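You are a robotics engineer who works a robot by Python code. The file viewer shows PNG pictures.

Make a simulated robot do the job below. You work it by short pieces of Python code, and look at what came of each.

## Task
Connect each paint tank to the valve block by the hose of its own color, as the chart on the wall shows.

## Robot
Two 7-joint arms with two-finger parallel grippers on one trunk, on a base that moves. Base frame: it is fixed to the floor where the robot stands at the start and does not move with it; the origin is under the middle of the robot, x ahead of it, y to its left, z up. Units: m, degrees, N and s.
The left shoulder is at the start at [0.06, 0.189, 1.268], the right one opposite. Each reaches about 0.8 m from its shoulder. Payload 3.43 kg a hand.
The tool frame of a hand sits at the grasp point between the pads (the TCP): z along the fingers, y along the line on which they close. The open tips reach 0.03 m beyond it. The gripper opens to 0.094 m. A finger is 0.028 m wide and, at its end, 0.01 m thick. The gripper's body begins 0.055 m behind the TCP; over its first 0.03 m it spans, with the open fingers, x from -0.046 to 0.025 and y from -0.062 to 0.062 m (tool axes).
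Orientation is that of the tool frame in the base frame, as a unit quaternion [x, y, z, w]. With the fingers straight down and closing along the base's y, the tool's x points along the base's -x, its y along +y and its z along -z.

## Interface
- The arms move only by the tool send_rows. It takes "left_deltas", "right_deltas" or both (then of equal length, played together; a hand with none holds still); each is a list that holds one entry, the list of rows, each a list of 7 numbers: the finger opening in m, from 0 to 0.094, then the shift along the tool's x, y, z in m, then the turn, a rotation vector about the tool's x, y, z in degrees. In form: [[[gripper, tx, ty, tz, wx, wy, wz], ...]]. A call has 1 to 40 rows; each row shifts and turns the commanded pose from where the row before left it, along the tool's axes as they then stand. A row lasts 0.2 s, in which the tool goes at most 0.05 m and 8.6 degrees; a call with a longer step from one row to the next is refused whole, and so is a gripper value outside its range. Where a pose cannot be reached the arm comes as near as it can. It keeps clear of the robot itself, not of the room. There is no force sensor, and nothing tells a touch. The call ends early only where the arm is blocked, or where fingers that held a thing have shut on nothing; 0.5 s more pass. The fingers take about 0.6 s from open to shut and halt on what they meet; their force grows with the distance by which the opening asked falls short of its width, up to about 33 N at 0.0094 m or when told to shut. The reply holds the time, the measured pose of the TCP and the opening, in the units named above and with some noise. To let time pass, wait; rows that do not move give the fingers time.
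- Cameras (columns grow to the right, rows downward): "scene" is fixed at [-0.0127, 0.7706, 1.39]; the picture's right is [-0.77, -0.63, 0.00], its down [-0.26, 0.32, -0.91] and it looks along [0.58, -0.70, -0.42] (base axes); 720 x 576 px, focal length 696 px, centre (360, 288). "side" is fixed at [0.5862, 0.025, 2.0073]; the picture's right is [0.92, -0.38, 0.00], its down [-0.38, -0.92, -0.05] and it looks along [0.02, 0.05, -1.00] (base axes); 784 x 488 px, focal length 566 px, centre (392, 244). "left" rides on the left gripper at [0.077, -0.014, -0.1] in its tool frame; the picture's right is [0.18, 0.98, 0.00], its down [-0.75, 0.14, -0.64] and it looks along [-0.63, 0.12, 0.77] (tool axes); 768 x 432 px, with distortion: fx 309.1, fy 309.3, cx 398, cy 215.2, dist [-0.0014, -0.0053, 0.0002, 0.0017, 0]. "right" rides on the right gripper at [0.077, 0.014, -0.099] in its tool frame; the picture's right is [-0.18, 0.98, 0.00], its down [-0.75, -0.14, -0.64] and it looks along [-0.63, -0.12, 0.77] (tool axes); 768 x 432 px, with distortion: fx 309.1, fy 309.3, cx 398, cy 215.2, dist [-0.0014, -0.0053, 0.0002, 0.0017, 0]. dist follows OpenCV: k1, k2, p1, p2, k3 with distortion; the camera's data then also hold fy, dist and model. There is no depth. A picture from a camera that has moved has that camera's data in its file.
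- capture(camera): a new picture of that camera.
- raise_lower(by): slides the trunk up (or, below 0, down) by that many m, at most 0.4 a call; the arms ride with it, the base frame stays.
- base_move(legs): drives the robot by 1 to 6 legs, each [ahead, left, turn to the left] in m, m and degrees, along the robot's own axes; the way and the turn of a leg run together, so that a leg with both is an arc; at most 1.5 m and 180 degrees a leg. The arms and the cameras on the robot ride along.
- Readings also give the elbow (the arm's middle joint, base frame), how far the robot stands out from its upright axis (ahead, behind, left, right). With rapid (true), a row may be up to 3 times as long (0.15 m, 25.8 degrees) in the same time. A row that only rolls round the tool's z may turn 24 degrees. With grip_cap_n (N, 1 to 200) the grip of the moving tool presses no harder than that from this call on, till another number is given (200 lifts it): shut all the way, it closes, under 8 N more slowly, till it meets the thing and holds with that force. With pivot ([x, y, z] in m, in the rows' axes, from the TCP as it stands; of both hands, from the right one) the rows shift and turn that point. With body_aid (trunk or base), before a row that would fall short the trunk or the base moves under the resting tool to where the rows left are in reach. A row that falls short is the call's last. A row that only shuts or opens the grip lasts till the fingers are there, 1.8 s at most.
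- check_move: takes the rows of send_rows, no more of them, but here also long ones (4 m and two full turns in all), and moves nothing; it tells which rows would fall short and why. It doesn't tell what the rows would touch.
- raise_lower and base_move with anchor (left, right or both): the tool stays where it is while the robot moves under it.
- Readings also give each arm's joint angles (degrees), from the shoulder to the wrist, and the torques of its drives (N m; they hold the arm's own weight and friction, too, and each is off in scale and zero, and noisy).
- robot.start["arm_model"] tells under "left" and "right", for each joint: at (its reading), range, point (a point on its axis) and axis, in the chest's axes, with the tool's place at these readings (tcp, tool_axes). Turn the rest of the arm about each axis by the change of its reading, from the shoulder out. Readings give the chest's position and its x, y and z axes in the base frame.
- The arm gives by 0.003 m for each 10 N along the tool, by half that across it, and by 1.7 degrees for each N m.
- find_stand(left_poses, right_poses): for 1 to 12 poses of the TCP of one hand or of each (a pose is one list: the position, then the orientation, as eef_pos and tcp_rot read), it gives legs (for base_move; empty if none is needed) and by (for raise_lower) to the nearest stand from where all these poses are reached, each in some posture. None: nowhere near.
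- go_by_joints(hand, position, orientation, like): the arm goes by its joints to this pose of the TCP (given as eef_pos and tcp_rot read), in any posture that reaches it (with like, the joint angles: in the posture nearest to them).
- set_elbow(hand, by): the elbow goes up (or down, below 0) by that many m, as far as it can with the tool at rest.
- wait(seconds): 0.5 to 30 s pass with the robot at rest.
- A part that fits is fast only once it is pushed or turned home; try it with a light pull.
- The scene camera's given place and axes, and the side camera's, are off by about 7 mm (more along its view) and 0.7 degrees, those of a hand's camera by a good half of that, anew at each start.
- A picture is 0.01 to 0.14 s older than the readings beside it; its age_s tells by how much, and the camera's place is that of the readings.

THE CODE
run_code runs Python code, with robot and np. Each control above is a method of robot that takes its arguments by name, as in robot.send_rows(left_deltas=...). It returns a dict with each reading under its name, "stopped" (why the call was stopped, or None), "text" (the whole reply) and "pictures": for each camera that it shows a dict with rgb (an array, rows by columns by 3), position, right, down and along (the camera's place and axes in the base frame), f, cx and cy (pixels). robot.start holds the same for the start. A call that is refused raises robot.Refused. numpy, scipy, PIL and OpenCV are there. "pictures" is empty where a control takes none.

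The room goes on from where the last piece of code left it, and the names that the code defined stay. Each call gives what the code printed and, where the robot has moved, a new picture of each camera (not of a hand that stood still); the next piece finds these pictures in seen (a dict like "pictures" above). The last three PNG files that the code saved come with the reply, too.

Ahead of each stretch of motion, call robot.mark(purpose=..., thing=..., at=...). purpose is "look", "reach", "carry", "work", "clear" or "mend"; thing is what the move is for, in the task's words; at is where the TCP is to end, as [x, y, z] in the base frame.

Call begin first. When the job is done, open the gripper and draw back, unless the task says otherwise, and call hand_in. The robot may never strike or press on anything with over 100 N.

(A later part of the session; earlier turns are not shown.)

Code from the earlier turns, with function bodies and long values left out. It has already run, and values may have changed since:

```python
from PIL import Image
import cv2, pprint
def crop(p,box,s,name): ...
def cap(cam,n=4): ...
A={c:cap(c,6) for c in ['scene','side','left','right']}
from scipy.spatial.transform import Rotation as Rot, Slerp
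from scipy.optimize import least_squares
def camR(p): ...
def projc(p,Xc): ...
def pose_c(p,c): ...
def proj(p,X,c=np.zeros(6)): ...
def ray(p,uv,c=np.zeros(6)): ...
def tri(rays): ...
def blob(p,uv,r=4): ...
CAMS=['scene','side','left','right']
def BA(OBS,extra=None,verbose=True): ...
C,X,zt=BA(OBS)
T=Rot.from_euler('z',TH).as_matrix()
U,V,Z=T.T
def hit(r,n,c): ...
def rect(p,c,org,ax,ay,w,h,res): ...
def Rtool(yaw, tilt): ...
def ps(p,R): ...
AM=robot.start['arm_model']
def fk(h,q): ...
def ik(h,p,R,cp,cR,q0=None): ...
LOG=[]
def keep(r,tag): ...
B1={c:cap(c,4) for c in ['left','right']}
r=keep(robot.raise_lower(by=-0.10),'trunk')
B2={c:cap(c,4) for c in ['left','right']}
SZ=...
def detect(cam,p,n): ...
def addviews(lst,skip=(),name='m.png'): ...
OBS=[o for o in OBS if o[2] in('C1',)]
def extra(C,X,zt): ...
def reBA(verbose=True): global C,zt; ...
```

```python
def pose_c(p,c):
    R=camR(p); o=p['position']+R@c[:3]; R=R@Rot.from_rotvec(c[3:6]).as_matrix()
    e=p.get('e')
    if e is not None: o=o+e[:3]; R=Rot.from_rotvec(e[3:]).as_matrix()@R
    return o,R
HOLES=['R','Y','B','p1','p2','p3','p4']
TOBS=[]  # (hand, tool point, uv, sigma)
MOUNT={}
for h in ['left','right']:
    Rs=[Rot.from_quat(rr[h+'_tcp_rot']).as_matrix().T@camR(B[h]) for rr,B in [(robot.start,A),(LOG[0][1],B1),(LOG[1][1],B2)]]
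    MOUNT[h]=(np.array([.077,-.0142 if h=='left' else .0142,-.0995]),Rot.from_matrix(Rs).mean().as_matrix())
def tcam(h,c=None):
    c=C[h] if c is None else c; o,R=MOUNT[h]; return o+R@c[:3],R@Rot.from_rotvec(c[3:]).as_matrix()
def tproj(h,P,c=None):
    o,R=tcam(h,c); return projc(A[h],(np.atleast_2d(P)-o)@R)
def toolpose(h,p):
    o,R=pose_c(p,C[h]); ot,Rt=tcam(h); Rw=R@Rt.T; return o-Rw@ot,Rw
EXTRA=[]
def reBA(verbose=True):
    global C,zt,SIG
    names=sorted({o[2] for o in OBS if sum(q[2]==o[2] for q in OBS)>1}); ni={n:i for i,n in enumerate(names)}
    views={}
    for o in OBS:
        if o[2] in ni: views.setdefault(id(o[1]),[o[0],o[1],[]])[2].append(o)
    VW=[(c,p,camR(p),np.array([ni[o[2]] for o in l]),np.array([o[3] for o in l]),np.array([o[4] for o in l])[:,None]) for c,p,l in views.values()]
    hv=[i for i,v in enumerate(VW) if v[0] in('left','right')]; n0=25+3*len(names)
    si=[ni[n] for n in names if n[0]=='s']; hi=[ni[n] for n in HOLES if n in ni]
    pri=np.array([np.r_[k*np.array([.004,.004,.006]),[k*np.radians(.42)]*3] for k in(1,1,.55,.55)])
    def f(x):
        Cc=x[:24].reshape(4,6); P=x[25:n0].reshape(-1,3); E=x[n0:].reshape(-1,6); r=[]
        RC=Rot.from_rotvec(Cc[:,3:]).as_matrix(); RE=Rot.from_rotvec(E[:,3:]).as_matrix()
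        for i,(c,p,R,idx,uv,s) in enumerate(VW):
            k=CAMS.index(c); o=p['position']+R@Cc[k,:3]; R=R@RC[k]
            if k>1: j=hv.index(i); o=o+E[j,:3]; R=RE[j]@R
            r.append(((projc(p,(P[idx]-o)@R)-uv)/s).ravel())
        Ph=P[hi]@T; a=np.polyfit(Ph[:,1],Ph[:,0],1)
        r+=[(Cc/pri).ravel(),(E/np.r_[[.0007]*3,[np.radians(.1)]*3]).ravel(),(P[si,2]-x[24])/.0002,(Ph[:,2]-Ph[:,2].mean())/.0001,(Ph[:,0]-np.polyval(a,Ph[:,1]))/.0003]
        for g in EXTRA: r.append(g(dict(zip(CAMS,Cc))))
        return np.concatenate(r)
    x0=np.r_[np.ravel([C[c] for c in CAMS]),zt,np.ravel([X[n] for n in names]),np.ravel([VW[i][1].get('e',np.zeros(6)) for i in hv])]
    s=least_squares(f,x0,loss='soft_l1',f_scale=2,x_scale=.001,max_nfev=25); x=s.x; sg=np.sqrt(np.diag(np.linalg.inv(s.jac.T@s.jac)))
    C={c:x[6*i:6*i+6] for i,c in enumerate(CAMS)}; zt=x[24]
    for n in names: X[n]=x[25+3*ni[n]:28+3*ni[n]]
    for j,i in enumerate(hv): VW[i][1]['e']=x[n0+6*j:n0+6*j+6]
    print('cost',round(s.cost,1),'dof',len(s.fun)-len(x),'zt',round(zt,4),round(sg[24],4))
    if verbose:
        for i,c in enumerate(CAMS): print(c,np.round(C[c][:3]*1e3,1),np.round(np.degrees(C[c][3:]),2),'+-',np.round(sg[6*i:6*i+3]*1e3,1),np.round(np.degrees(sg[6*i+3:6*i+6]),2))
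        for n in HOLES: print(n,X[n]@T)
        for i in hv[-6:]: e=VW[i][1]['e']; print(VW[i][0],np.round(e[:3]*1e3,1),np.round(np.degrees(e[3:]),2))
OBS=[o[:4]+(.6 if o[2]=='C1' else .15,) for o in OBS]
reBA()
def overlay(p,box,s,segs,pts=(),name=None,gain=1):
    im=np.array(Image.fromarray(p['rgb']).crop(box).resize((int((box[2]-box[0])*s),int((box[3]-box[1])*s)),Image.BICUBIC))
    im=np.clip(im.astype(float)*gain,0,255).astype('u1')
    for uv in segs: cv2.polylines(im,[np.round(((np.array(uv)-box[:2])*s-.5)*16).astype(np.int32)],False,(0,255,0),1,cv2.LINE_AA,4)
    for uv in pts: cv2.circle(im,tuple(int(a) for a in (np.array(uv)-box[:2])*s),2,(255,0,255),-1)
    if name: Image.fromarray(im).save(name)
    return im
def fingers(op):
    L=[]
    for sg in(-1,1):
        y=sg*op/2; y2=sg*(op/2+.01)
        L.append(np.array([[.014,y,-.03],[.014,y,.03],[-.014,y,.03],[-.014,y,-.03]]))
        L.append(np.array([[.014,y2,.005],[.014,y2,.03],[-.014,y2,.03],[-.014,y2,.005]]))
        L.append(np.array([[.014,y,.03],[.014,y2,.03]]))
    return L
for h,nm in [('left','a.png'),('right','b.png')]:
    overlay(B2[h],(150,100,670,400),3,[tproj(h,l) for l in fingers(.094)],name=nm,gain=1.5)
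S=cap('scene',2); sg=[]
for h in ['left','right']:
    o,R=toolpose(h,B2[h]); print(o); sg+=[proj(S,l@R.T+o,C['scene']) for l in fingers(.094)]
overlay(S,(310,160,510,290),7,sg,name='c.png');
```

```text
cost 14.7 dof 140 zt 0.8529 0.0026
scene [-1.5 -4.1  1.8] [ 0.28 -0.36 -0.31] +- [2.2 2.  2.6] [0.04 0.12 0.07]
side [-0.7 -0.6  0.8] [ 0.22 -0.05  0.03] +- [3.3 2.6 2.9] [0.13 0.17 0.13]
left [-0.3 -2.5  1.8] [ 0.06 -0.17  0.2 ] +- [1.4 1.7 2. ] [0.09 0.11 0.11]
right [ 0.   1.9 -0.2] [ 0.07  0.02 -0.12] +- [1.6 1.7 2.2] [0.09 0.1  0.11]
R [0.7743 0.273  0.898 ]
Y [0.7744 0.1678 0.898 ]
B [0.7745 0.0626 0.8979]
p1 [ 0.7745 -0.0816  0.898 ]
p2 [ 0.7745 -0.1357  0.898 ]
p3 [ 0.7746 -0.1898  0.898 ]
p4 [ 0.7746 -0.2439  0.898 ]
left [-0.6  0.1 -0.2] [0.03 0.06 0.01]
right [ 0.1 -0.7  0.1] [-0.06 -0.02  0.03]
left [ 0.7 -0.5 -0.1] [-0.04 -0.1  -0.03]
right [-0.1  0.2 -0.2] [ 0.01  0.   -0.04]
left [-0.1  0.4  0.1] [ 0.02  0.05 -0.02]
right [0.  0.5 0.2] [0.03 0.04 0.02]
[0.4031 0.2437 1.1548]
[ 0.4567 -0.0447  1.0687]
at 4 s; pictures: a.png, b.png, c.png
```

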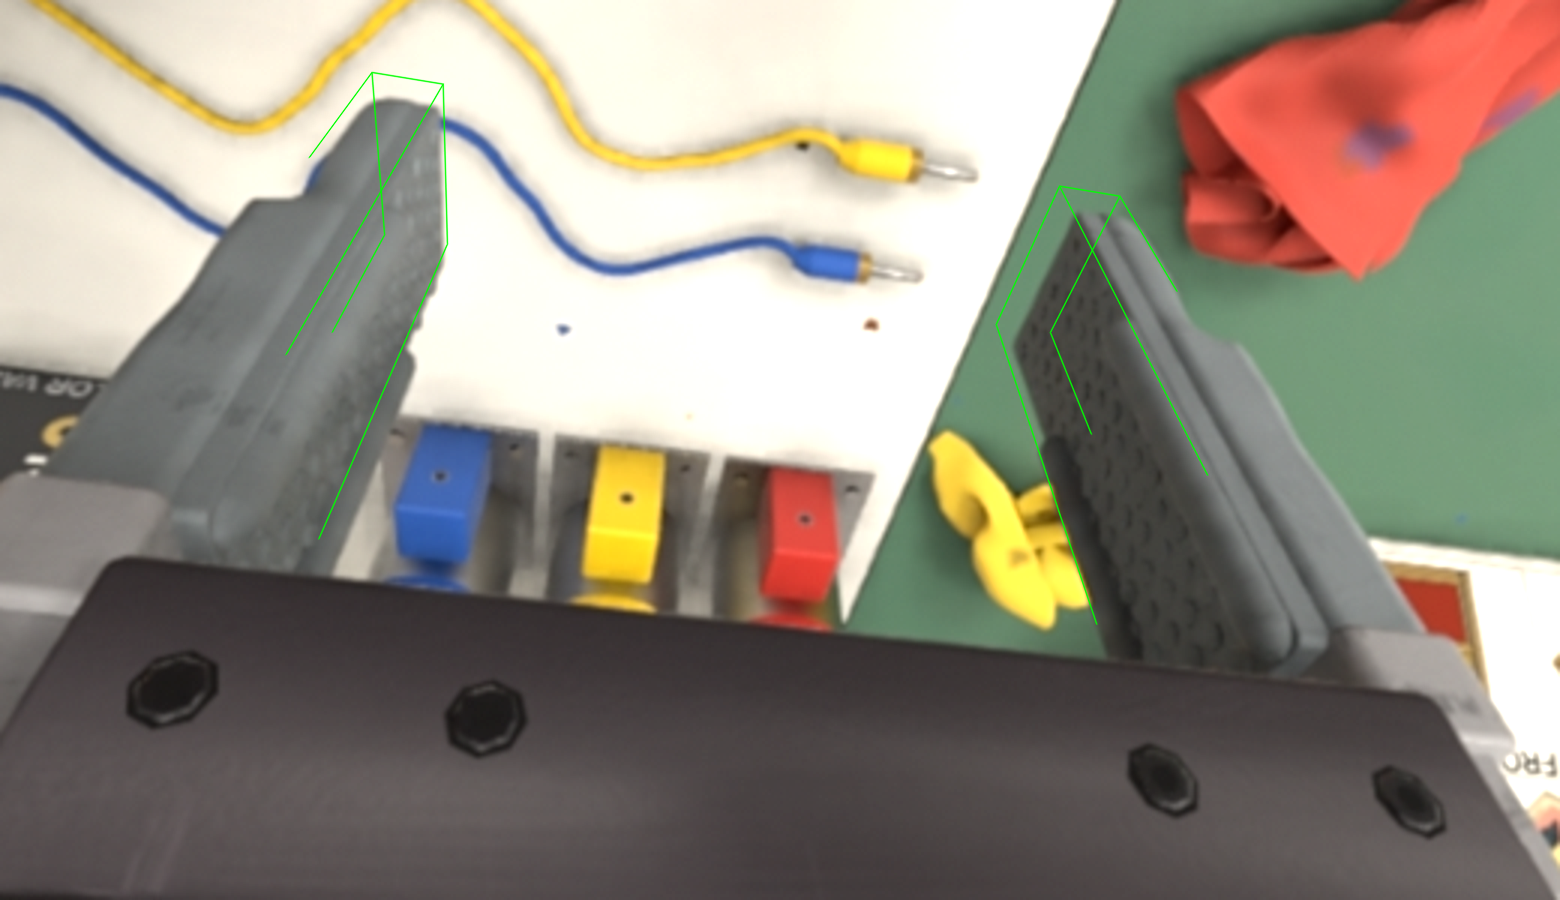

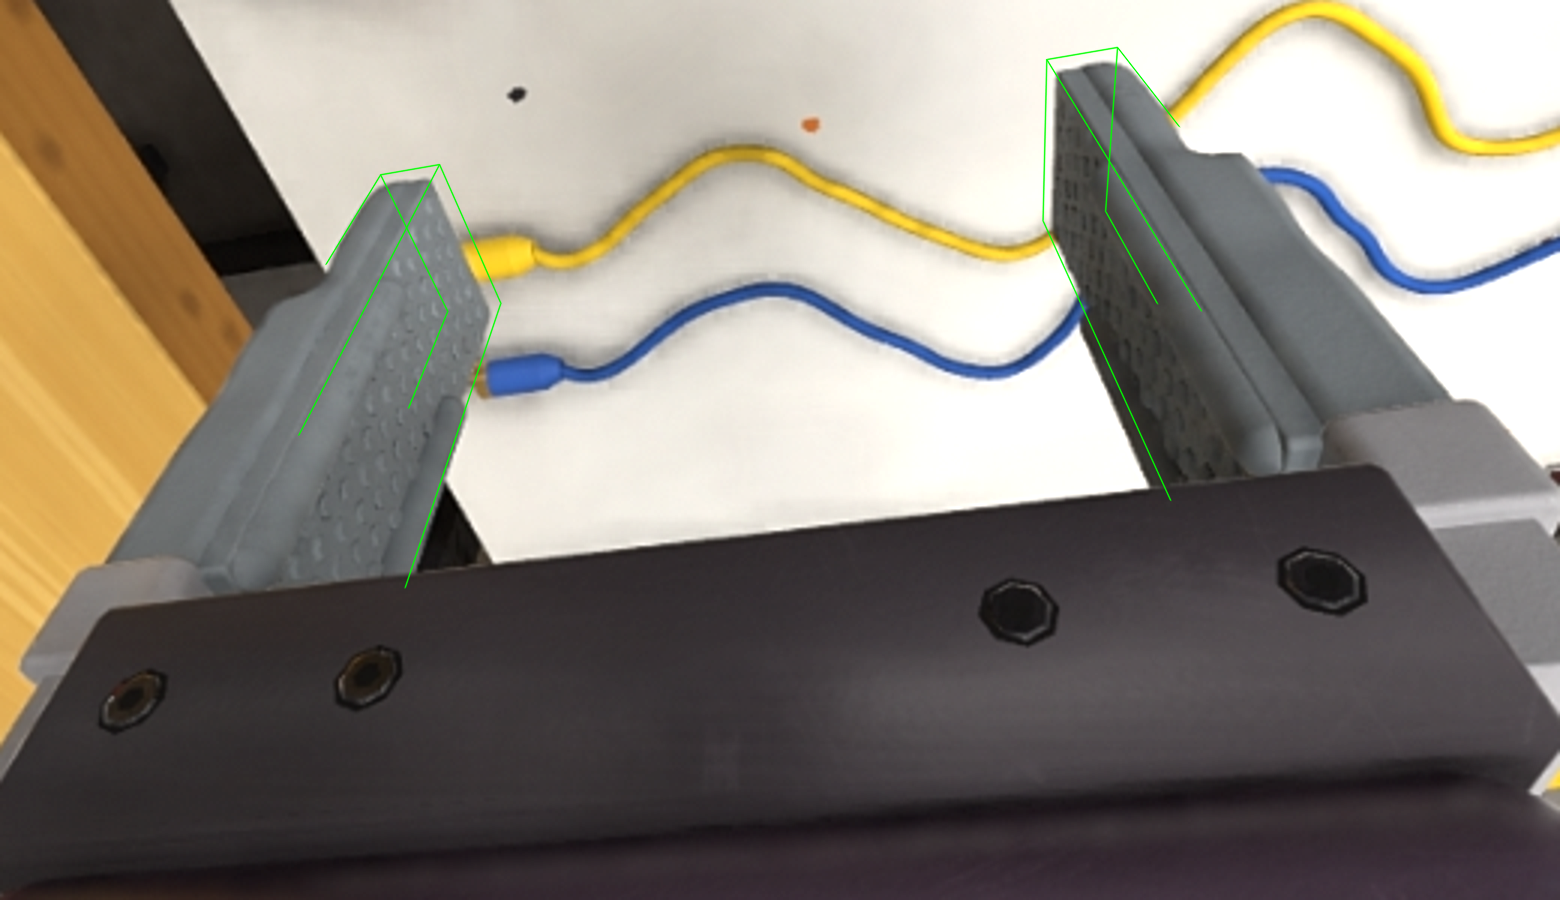

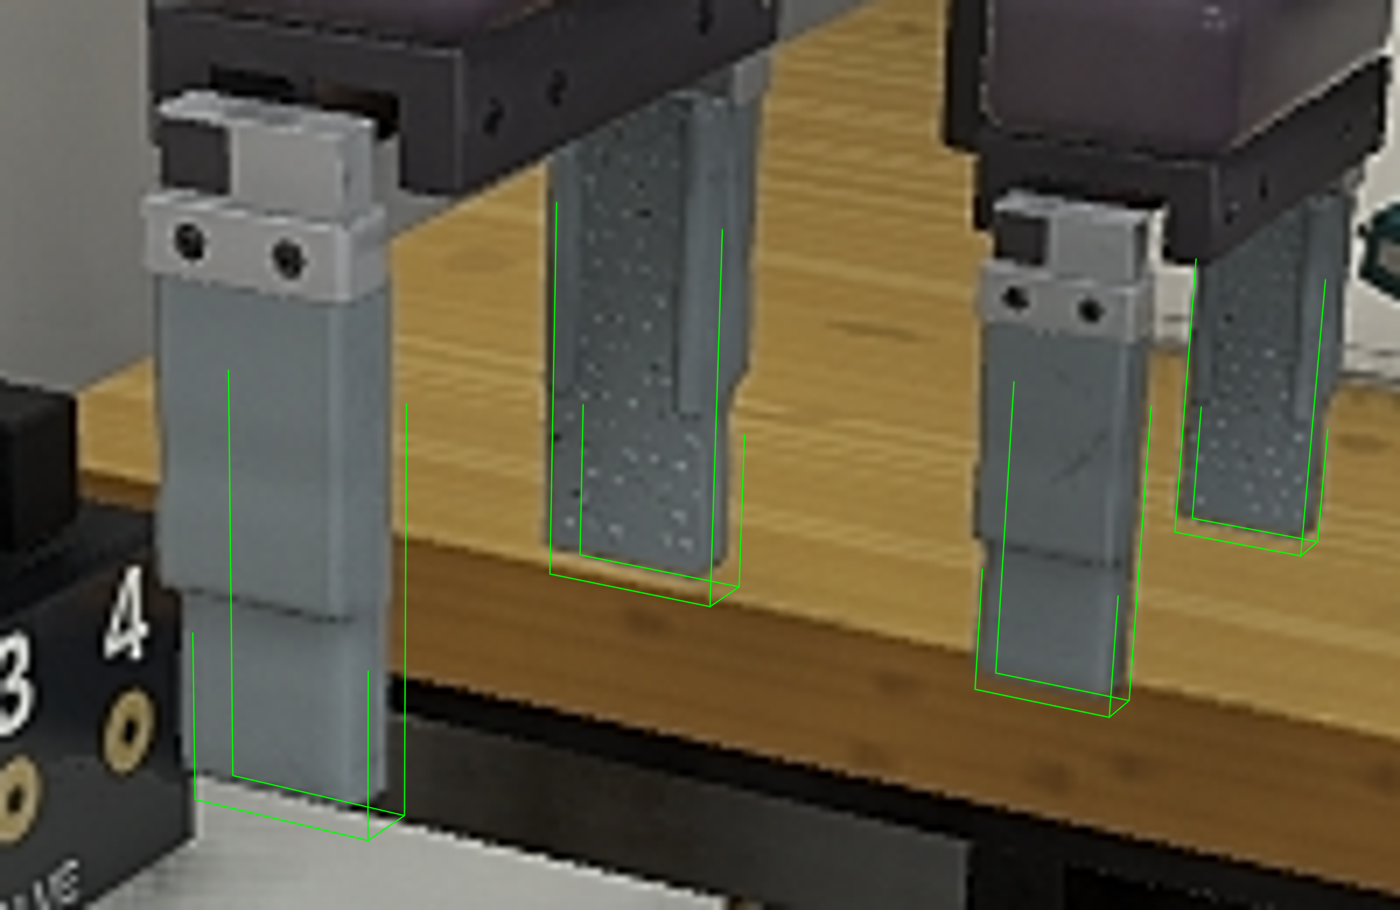

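```python
PR=.0087; TILT=12; GS=.049; GZ=.0250
def colormask(rgb,col):
    f=rgb.astype(float); r,g,b=f[...,0],f[...,1],f[...,2]
    return {'B':b-r,'R':r-g,'Y':(r+g)/2-b}[col]
def plugsil(tip,a,o,Lp=.029,rp=.003,rb=.0085):
    # outline curves of a plug with its tip at tip, pointing along a, seen from o
    a=a/np.linalg.norm(a); n=np.cross(a,tip-o); n/=np.linalg.norm(n); m=np.cross(n,a); th=np.linspace(0,2*np.pi,33)[:,None]
    ring=lambda s,r: tip-a*s+r*(np.cos(th)*n+np.sin(th)*m)
    L=[ring(Lp,rb),np.array([tip,tip+a*1e-5])]
    for sg in(-1,1): L+=[np.array([tip,tip-a*.002+sg*n*rp,tip-a*Lp+sg*n*rp]),np.array([tip-a*Lp+sg*n*rb,tip-a*(Lp+.03)+sg*n*rb,tip-a*(Lp+.039)+sg*n*.0045])]
    return L
PL={'BL':[.619,.3025,90],'BR':[.620,-.2995,-90],'YL':[.5565,.3105,90],'YR':[.5575,-.292,-90],'RL':[.4312,.3095,90],'RR':[.434,-.294,-90]}
def plugW(k):
    u,v,y=PL[k]; y=np.radians(y); return T@[u,v,zt+PR],T@[np.cos(y),np.sin(y),0]
def showplug(cam,p,tip,a,res=.0002,w=480,h=180,gain=1):
    # view rectified on the level plane through the plug's axis; pin points left
    ah=np.array([a[0],a[1],0]);ah/=np.linalg.norm(ah); ax=-ah; ay=np.cross(ax,Z); org=tip+ah*.012-ay*res*h/2
    im=rect(p,C[cam],org,ax,ay,w,h,res); o=pose_c(p,C[cam])[0]; im=np.clip(im*float(gain),0,255).astype('u1')
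    for l in plugsil(tip,a,o):
        q=o+(l-o)*((tip[2]-o[2])/(l[:,2]-o[2]))[:,None]-org
        cv2.polylines(im,[np.round((np.c_[q@ax,q@ay]/res-.5)*16).astype(np.int32)],False,(0,255,0),1,cv2.LINE_AA,4)
    return im
Image.fromarray(np.vstack([np.hstack([showplug(c,p,*plugW(k)) for c,p in [('side',A['side']),('scene',A['scene']),('left',B2['left']) if k[1]=='L' else ('right',A['right'])]]) for k in PL])).save('a.png')
CMD={}
for h in ['left','right']:
    o,R=toolpose(h,B2[h]); o=(2*o+np.array(LOG[1][1][h+'_eef_pos'])+np.array(LOG[0][1][h+'_eef_pos'])-[0,0,.1])/4
    CMD[h]=[o,Rot.from_euler('z',9.32,degrees=True).as_matrix()@np.diag([-1.,1,-1]),.094]
def grasppose(k,up=0,tilt=None):
    tip,a=plugW(k); R=Rtool(PL[k][2],TILT if tilt is None else tilt); return tip-a*GS-R[:,2]*GZ+Z*up,R
def ease(n,a=.25):
    t=(np.arange(n)+.5)/n; v=np.minimum(1,np.minimum(t,1-t)/a+.15); return np.cumsum(v)/v.sum()
def bez(P,s):
    P=[np.array(p,float) for p in P]
    while len(P)>1: P=[(1-s)*a+s*b for a,b in zip(P,P[1:])]
    return P[0]
def seg(st,p,R,g,n,via=(),rs=(0,1),gs=(0,1),a=.25):
    sl=Slerp([0,1],Rot.from_matrix([st[1],R])); c=lambda s,r:float(np.clip((s-r[0])/(r[1]-r[0]),0,1))
    return [[bez([st[0],*via,p],s),sl(c(s,rs)).as_matrix(),st[2]+(g-st[2])*c(s,gs)] for s in ease(n,a)]
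def torows(st,L):
    rows=[];p,R,_=st
    for q,Q,g in L:
        rows.append([float(x) for x in np.r_[np.clip(g,0,.094),R.T@(q-p),Rot.from_matrix(R.T@Q).as_rotvec(degrees=True)]]); p,R=q,Q
    return rows
def args(paths): return {h+'_deltas':[torows(CMD[h],L)] for h,L in paths.items()}
def check(paths):
    a=args(paths)
    for k,v in a.items(): v=np.array(v[0]); print(k,len(v),np.linalg.norm(v[:,1:4],axis=1).max().round(4),np.linalg.norm(v[:,4:],axis=1).max().round(2))
    print(robot.check_move(**a)['text'])
HIST=[]
def go(paths,tag='',**kw):
    r=robot.send_rows(**args(paths),**kw); LOG.append((tag,r))
    for h,L in paths.items(): CMD[h]=list(L[-1])
    print('t',r['time'],'stopped',r['stopped'],'chest',r['chest position'],r['robot x, y, heading'])
    ex=[l for l in r['text'].split('\n') if l.split(':')[0] not in robot.start]
    if ex: print(ex)
    for h in ['left','right']:
        p=np.array(r[h+'_eef_pos']); R=Rot.from_quat(r[h+'_tcp_rot']).as_matrix()
        print(h,'uvz',p@T,'err mm',np.round((p-CMD[h][0])@T*1e3,1),'deg',np.round(Rot.from_matrix(R@CMD[h][1].T).as_rotvec(degrees=True)@T,2),'open',r[h+'_opening'],'\n   q',r[h+'_joint angles'],'tq',r[h+'_joint torques'])
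        HIST.append((h,tag,CMD[h][0].copy(),CMD[h][1].copy(),p,R))
    return r
paths={h:seg(CMD[h],*grasppose(k,.035),.05,14,via=[grasppose(k,.14)[0]],rs=(0,1)) for h,k in [('left','BL'),('right','BR')]}
check(paths)
```

```text
left_deltas 14 0.035 7.9
right_deltas 14 0.032 7.9
every row is in reach
at 4 s; pictures: scene, side, a.png
```

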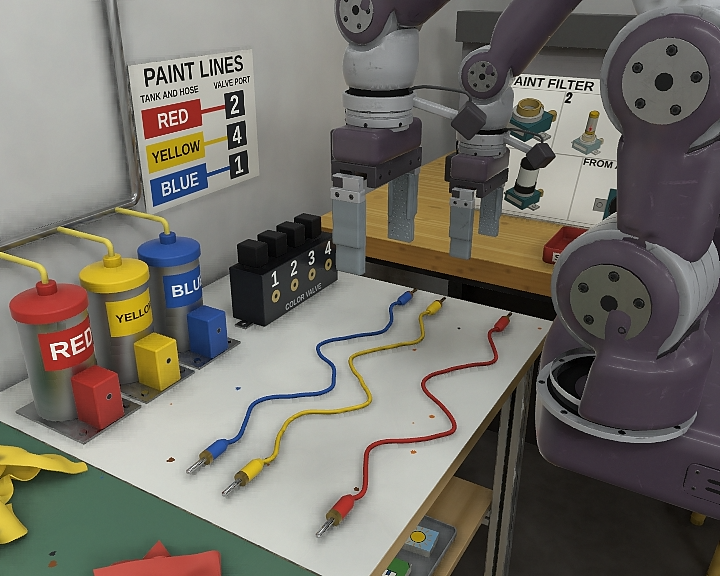

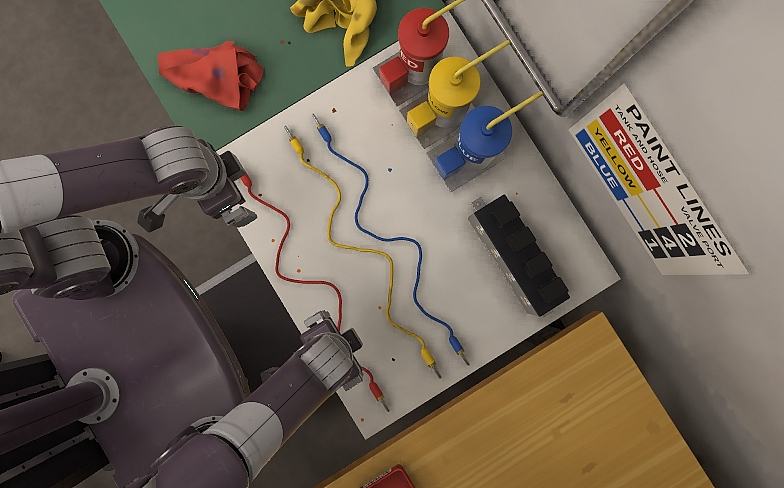

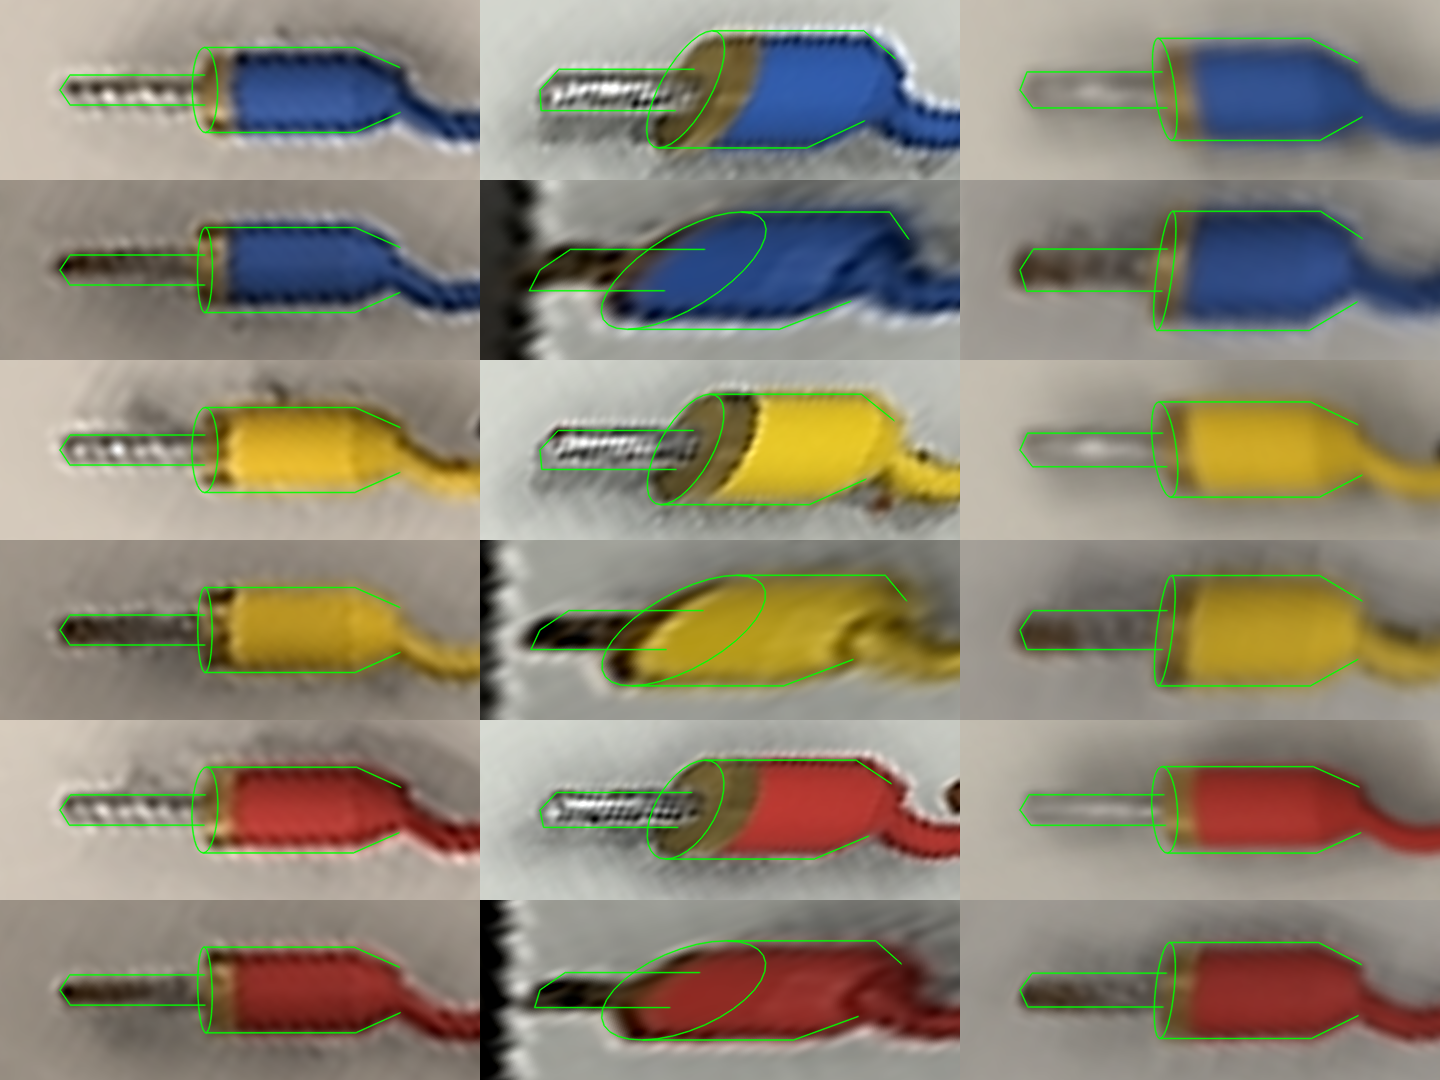

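```python
PL['BL'][0]-=.0005; PL['BR'][0]-=.0007
fl=lambda p:[float(a) for a in p]
robot.mark(purpose='reach',thing='blue hose',at=fl(grasppose('BL')[0]))
r=go(paths,'preB')
G1={c:cap(c,4 if c in('left','right') else 1) for c in CAMS}
addviews([(h,G1[h]) for h in('left','right')])
```

```text
t 7.7 stopped None chest [0.1209, 0.0417, 1.168] [0.1191, 0.0383, 9.3]
["left joints allow a turn about the tool's z of: [280.0, -60.0]", "right joints allow a turn about the tool's z of: [70.0, -270.0]"]
left uvz [0.6199 0.2492 0.9201] err mm [ 0.9  0.9 -0.9] deg [-0.11  0.04 -0.32] open 0.0498 
   q [-0.6, 44.9, 12.7, 91.4, -22.4, 33.1, 109.4] tq [-0.02, -9.78, -6.88, -2.31, -0.2, 0.02, -0.07]
right uvz [ 0.6202 -0.2453  0.922 ] err mm [ 0.2 -0.   1. ] deg [-0.11  0.27  0.13] open 0.0496 
   q [4.7, 41.7, 19.4, 86.4, -22.2, 33.5, 103.8] tq [-0.35, -12.23, -11.91, -2.89, -0.14, 0.05, 0.0]
left 
right  s1[0.4 0.9 0. ] s2[-0.   0.6  0. ]
at 8 s; pictures: scene, right, left, side, m.png
```

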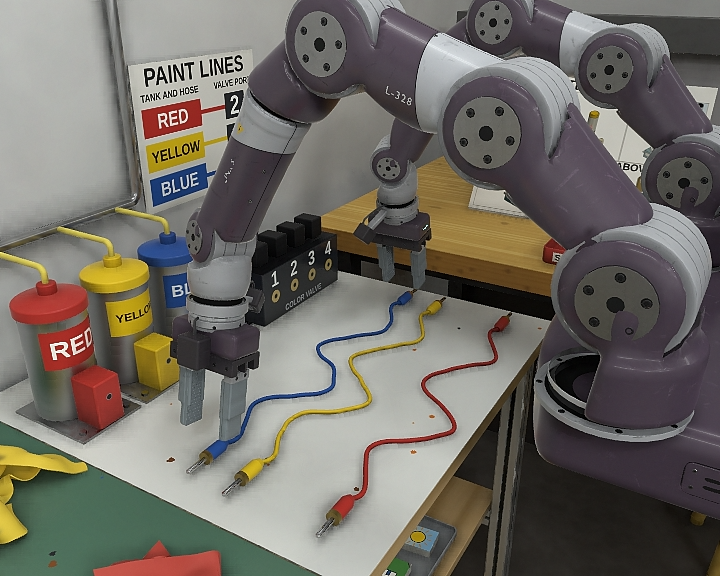

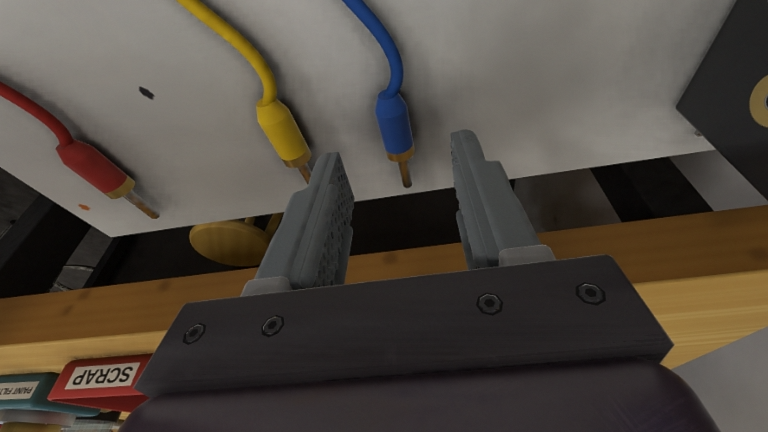

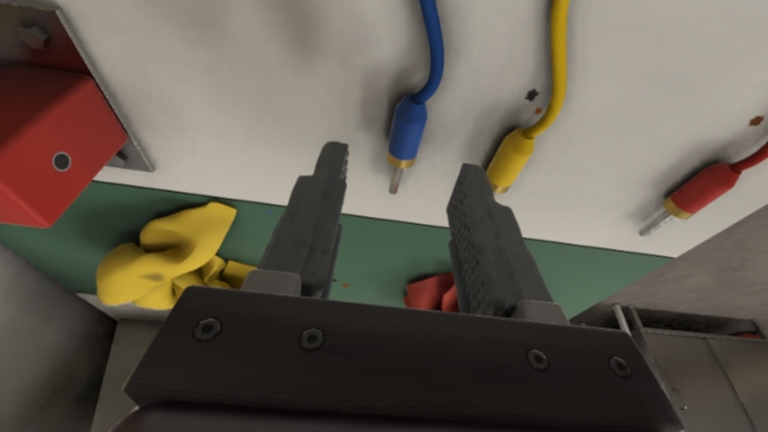

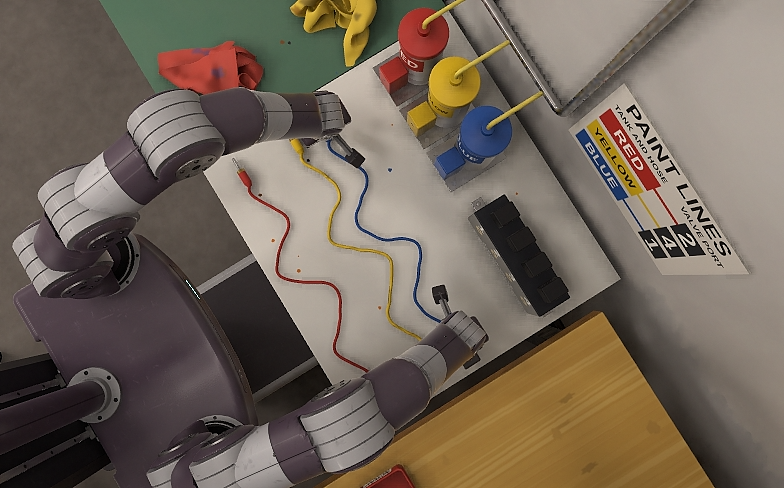

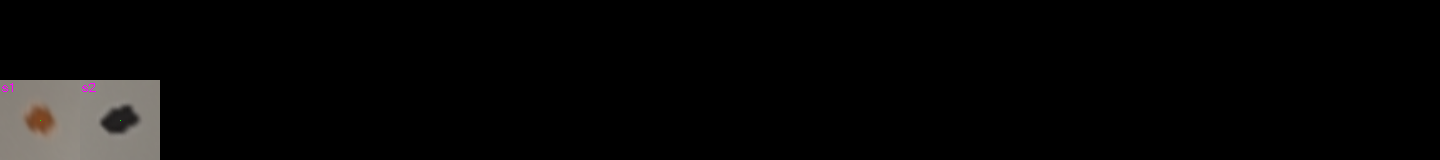

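```python
def addpt(cam,p,n,uv,r=None,s=.25):
    uv=np.array(uv,float)
    if r: uv=blob(p,uv,r)
    if n in X: print(cam,n,uv,np.round(uv-proj(p,X[n],C[cam])[0],1))
    else: X[n]=hit(ray(p,uv,C[cam]),Z,zt)
    OBS.append((cam,p,n,uv,s))
addpt('left',G1['left'],'s7',(756,121),9,.4); addpt('scene',A['scene'],'s7',(356.6,489.2)); addpt('side',A['side'],'s7',(260.26,195.13)); addpt('left',B2['left'],'s7',(433,56),4)
addpt('left',G1['left'],'R',(61.5,161),9,.4); addpt('left',G1['left'],'g1',(335,280.5),2,.5)
addpt('side',A['side'],'s11',(308.2,160.4),3); addpt('left',G1['left'],'s11',(532,94.5),9,.4)
addpt('right',G1['right'],'C1',(111,237),None,.7)
# body screws: symmetric in y, shared by both hands
SC={'left':[(207.5,329.5),(312.2,339.3),(537.6,360.0),(619.8,367.0)],'right':[(194.2,333.5),(272.8,326.0),(489.7,303.7),(590.7,293.8)]}
def screws(Cc):
    P=[]
    for h in SC:
        o,R=tcam(h,Cc[h]); d=SCd[h]@R.T; P.append((o,d))
    Q=np.array([tri([(o,d[i]) for o,d in P]) for i in range(4)]); x=Q[:,0].mean()
    Q=np.array([o+d*((x-o[0])/d[:,0])[:,None] for o,d in P]); screws.Q=Q
    y=Q[...,1].mean(0); y=(y-y[::-1])/2
    return np.r_[(Q[...,1]-y).ravel(),(Q[...,2]-Q[...,2].mean()).ravel()]/.0002
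def cdir(h,uv):
    p=A[h]; K=np.array([[p['f'],0,p['cx']],[0,p['fy'],p['cy']],[0,0,1.]]); xy=cv2.undistortPoints(np.array(uv,float).reshape(-1,1,2),K,p['dist'])[:,0]; d=np.c_[xy,np.ones(len(xy))]; return d/np.linalg.norm(d,axis=1)[:,None]
SCd={h:cdir(h,SC[h]) for h in SC}
reBA(); print(screws(C),screws.Q)
EXTRA[:]=[screws]; reBA(); print(screws(C),screws.Q)
sg=[]
for h in ['left','right']:
    o,R=toolpose(h,G1[h]); print((o-CMD[h][0])@T*1e3,Rot.from_matrix(R@CMD[h][1].T).as_rotvec(degrees=True)@T); sg+=[proj(S,l@R.T+o,C['scene']) for l in fingers(.05)]
Image.fromarray(np.hstack([overlay(G1['scene'],(165,360,265,480),7,sg),overlay(G1['scene'],(355,210,455,330),7,sg)])).save('a.png')
sg=[]
for h in ['left','right']:
    o,R=toolpose(h,B2[h]); sg+=[proj(S,l@R.T+o,C['scene']) for l in fingers(.094)]+[proj(S,np.array([q,q+.0003])@R.T+o,C['scene']) for q in screws.Q[0]]
overlay(S,(310,150,510,290),7,sg,name='c.png',gain=1.5);
Image.fromarray(np.hstack([overlay(G1[h],(290,70,510,300),3.5,[tproj(h,l) for l in fingers(.05)]+[proj(G1[h],l,C[h]) for l in plugsil(*plugW(k),pose_c(G1[h],C[h])[0])],gain=1.4) for h,k in [('left','BL'),('right','BR')]])).save('b.png')
```

```text
left s7 [756.7213 121.1697] [10.3 -0.6]
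scene s7 [356.6 489.2] [ 0.7 -1.2]
side s7 [260.26 195.13] [0.3 0.5]
left s7 [432.5428  54.961 ] [-0.9 -0.4]
left R [ 61.8207 161.664 ] [0.  0.3]
left g1 [334.6665 280.3452] [1.5 0.7]
left s11 [532.0537  95.3307] [4.5 0.1]
right C1 [111. 237.] [-0.4 -0.2]
cost 16.3 dof 158 zt 0.8537 0.002
scene [-0.5 -4.6  4.1] [ 0.29 -0.39 -0.32] +- [1.3 1.9 1.2] [0.04 0.08 0.04]
side [-0.4 -0.7  2.7] [ 0.19 -0.08 -0.  ] +- [3.1 2.4 1.9] [0.12 0.16 0.08]
left [-1.1 -2.7  2.2] [ 0.05 -0.17  0.17] +- [0.7 1.5 1.3] [0.08 0.08 0.08]
right [-0.   2.3  0. ] [ 0.06  0.03 -0.15] +- [0.6 1.4 1.3] [0.09 0.07 0.08]
R [0.7734 0.2721 0.8987]
Y [0.7736 0.1672 0.8987]
B [0.7737 0.0622 0.8987]
p1 [ 0.7738 -0.0816  0.8987]
p2 [ 0.7738 -0.1356  0.8987]
p3 [ 0.774  -0.1896  0.8987]
p4 [ 0.7741 -0.2436  0.8987]
left [ 0.6 -0.5 -0.1] [-0.04 -0.1  -0.03]
right [-0.2  0.2 -0.3] [ 0.02  0.01 -0.04]
left [-0.2  0.3  0.4] [ 0.02  0.05 -0.02]
right [-0.1  0.4  0.2] [0.04 0.05 0.02]
right [-0.  -0.1  0.2] [-0.02  0.02  0.01]
left [ 0.1  0.1 -0.4] [ 0.   -0.02 -0.  ]
[ 0.6407  0.5453 -0.2551 -0.4831  0.3277  0.8483  1.6487  1.4516 -1.8851 -1.9507 -2.2532 -2.1181  2.255   1.8841  2.2519  1.816 ] [[[ 0.025  -0.038  -0.069 ]
  [ 0.025  -0.0208 -0.069 ]
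  [ 0.025   0.0209 -0.0691]
  [ 0.025   0.0381 -0.069 ]]

 [[ 0.025  -0.0381 -0.0682]
  [ 0.025  -0.0207 -0.0682]
  [ 0.025   0.0212 -0.0682]
  [ 0.025   0.0384 -0.0682]]]
cost 17.1 dof 174 zt 0.8536 0.0021
scene [-0.3 -4.4  4.3] [ 0.29 -0.39 -0.32] +- [1.2 1.9 1.2] [0.04 0.07 0.04]
side [-0.3 -1.   2.8] [ 0.17 -0.08 -0.01] +- [3.1 2.4 1.9] [0.12 0.16 0.07]
left [-1.  -3.1  2.3] [ 0.05 -0.17  0.16] +- [0.4 1.4 1.3] [0.08 0.08 0.07]
right [-0.3  2.5 -0. ] [ 0.08  0.03 -0.16] +- [0.4 1.4 1.3] [0.08 0.07 0.07]
R [0.7733 0.2719 0.8986]
Y [0.7734 0.167  0.8986]
B [0.7735 0.062  0.8986]
p1 [ 0.7737 -0.0818  0.8986]
p2 [ 0.7737 -0.1358  0.8986]
p3 [ 0.7739 -0.1898  0.8986]
p4 [ 0.7739 -0.2438  0.8986]
left [ 0.6 -0.5  0. ] [-0.04 -0.11 -0.04]
right [-0.3  0.2 -0.5] [ 0.01  0.02 -0.04]
left [-0.1  0.3  0.6] [ 0.02  0.05 -0.02]
right [-0.2  0.4 -0. ] [0.04 0.06 0.02]
right [ 0.2 -0.1  0.1] [-0.02  0.01  0.02]
left [-0.   0.1 -0.1] [ 0. -0.  0.]
[-0.1019  0.0864 -0.0127  0.0531 -0.0512  0.1659  0.2649 -0.2062  0.0438 -0.0008 -0.2527 -0.0964  0.2745 -0.0924  0.2779 -0.1539] [[[ 0.0252 -0.0381 -0.0686]
  [ 0.0252 -0.0208 -0.0686]
  [ 0.0252  0.0209 -0.0687]
  [ 0.0252  0.0381 -0.0686]]

 [[ 0.0252 -0.0381 -0.0685]
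  [ 0.0252 -0.0208 -0.0686]
  [ 0.0252  0.0209 -0.0685]
  [ 0.0252  0.038  -0.0686]]]
[ 1.0335  0.2976 -0.5395] [-0.0809  0.1103 -0.2506]
[0.0963 0.2117 1.1084] [-0.2056  0.1149  0.2132]
at 8 s; pictures: a.png, c.png, b.png
```

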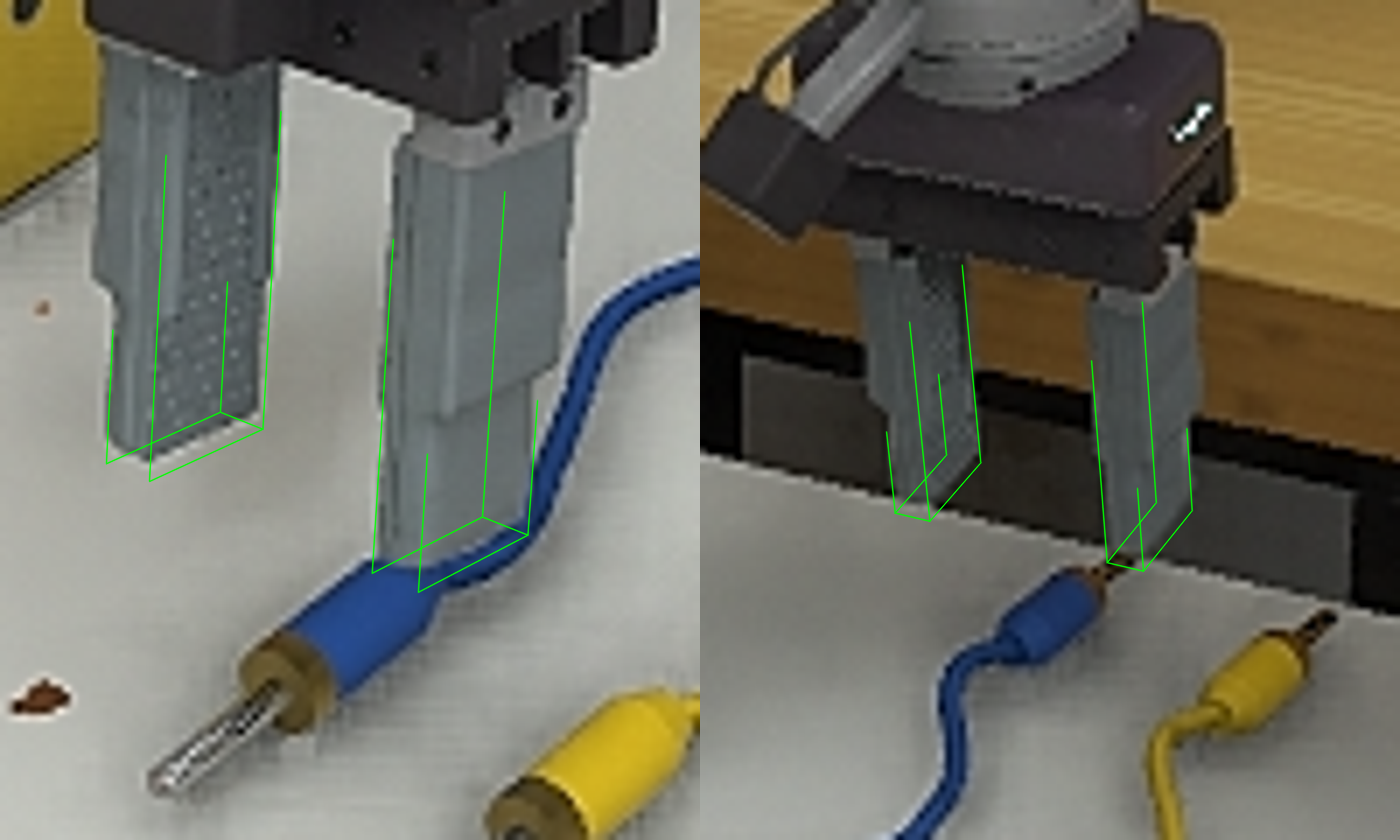

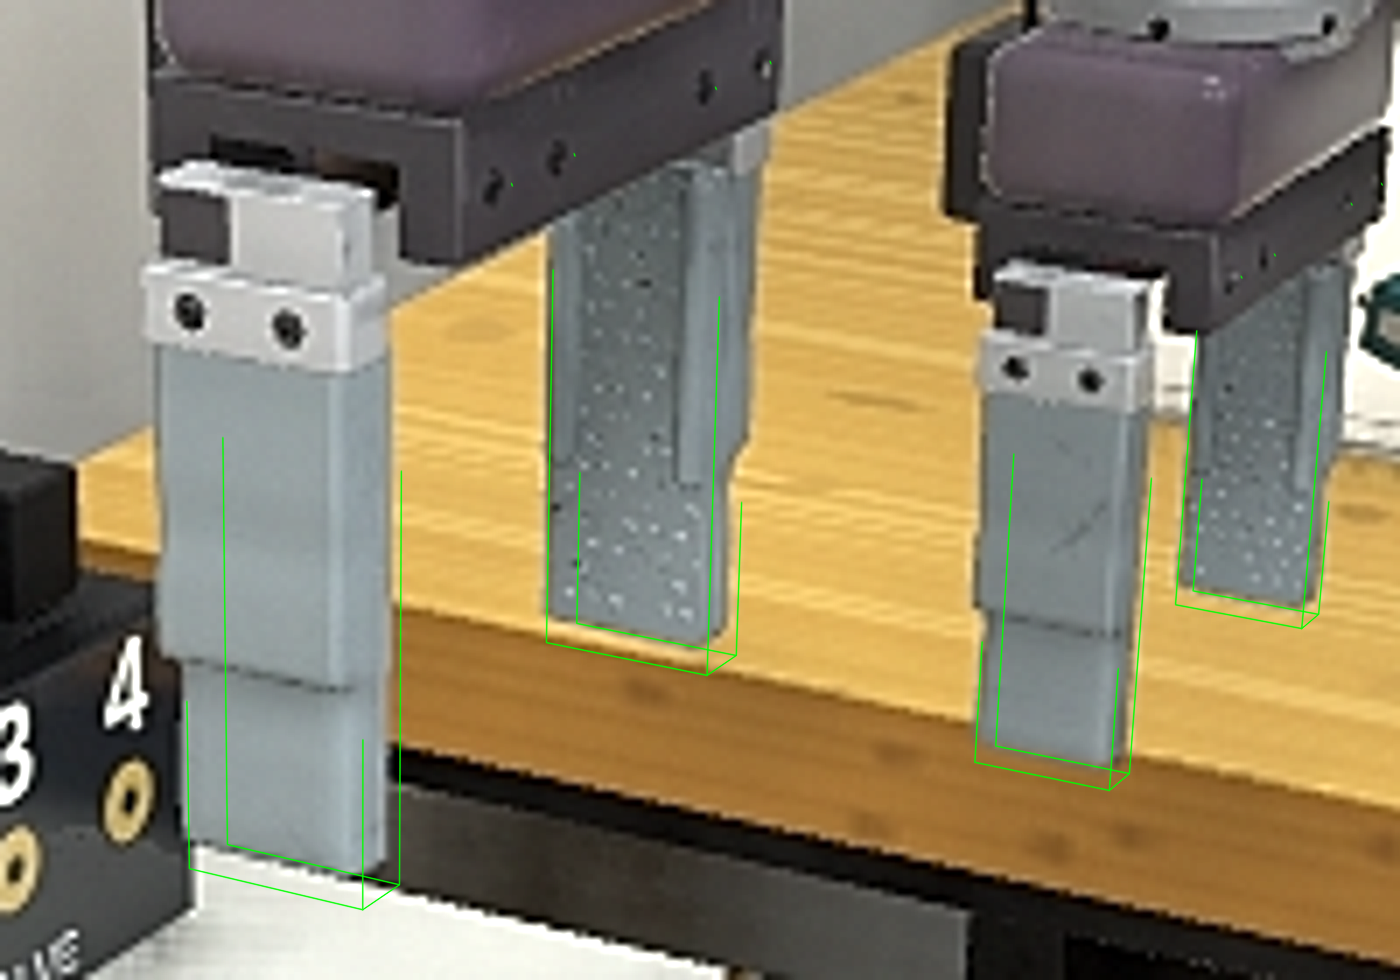

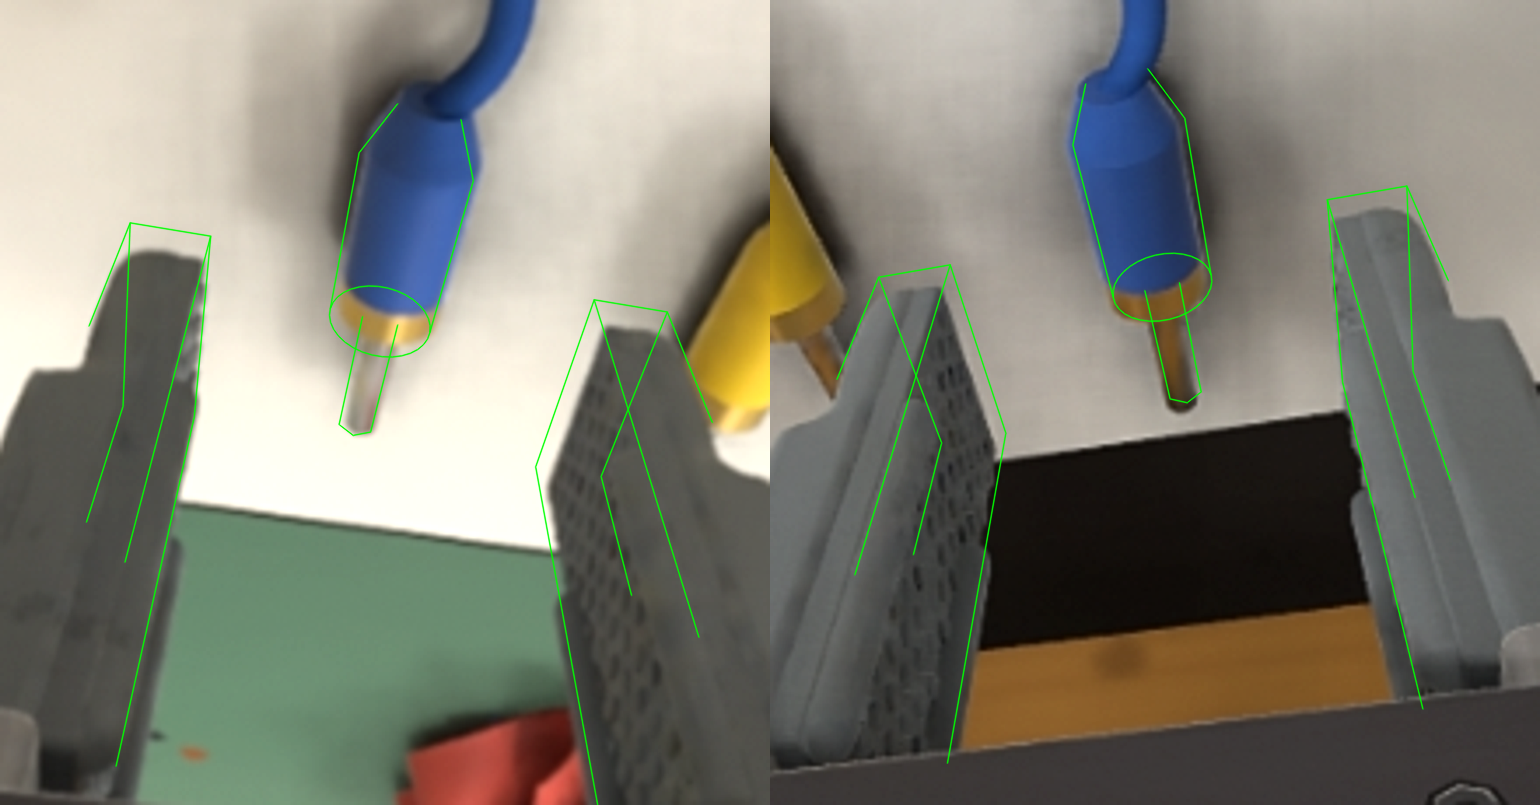

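```python
PR=.0082; GZ=.023
PL['BL'][:2]=[.6178,.3015]; PL['BR'][:2]=[.619,-.3005]
CMD['left'][0]=CMD['left'][0]+T@[.0009,.0004,-.0005]; CMD['right'][0]=CMD['right'][0]+T@[.0001,.0001,.0009]
paths={}
for h,k in [('left','BL'),('right','BR')]:
    paths[h]=seg(CMD[h],*grasppose(k),.034,4,a=.4)
r=go(paths,'downB')
G2={c:cap(c,4 if c in('left','right') else 1) for c in CAMS}
def viewgrasp(G,ks,op):
    sg=[];ims=[]
    for h in ['left','right']:
        o,R=toolpose(h,G[h]); print(h,np.round((o-CMD[h][0])@T*1e3,1),np.round(Rot.from_matrix(R@CMD[h][1].T).as_rotvec(degrees=True)@T,2))
        u,v=proj(S,o+R[:,2]*.02,C['scene'])[0].astype(int); ims.append(overlay(G['scene'],(u-45,v-45,u+45,v+45),8,[]))
    Image.fromarray(np.hstack(ims)).save('a.png')
    Image.fromarray(np.hstack([overlay(G[h],(290,100,510,300),3.5,[proj(G[h],l,C[h]) for l in plugsil(*plugW(k),pose_c(G[h],C[h])[0],rp=.0027,rb=.0081)],gain=1.4) for h,k in zip(['left','right'],ks)])).save('b.png')
viewgrasp(G2,['BL','BR'],.034)
```

```text
t 9.1 stopped None chest [0.1211, 0.0417, 1.168] [0.119, 0.0383, 9.3]
["left joints allow a turn about the tool's z of: [280.0, -60.0]", "right joints allow a turn about the tool's z of: [70.0, -280.0]"]
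left uvz [0.6167 0.2479 0.8828] err mm [-1.1  0.2 -1.5] deg [ 0.3   0.07 -0.16] open 0.0337 
   q [-0.8, 49.1, 15.0, 89.2, -25.8, 29.3, 113.5] tq [-0.33, -10.52, -7.06, -2.14, -0.07, 0.09, -0.17]
right uvz [ 0.6181 -0.2498  0.8839] err mm [-0.9 -3.1 -0.4] deg [ 0.28  0.14 -0.02] open 0.0333 
   q [5.3, 46.0, 21.4, 84.1, -24.3, 29.6, 106.0] tq [-0.34, -12.89, -11.68, -2.58, -0.17, -0.02, 0.02]
left [ 0.3  0.5 -2. ] [ 0.14 -0.07 -0.27]
right [-0.8 -1.2 -0.1] [0.08 0.11 0.15]
at 9 s; pictures: scene, right, left, side, a.png, b.png
```

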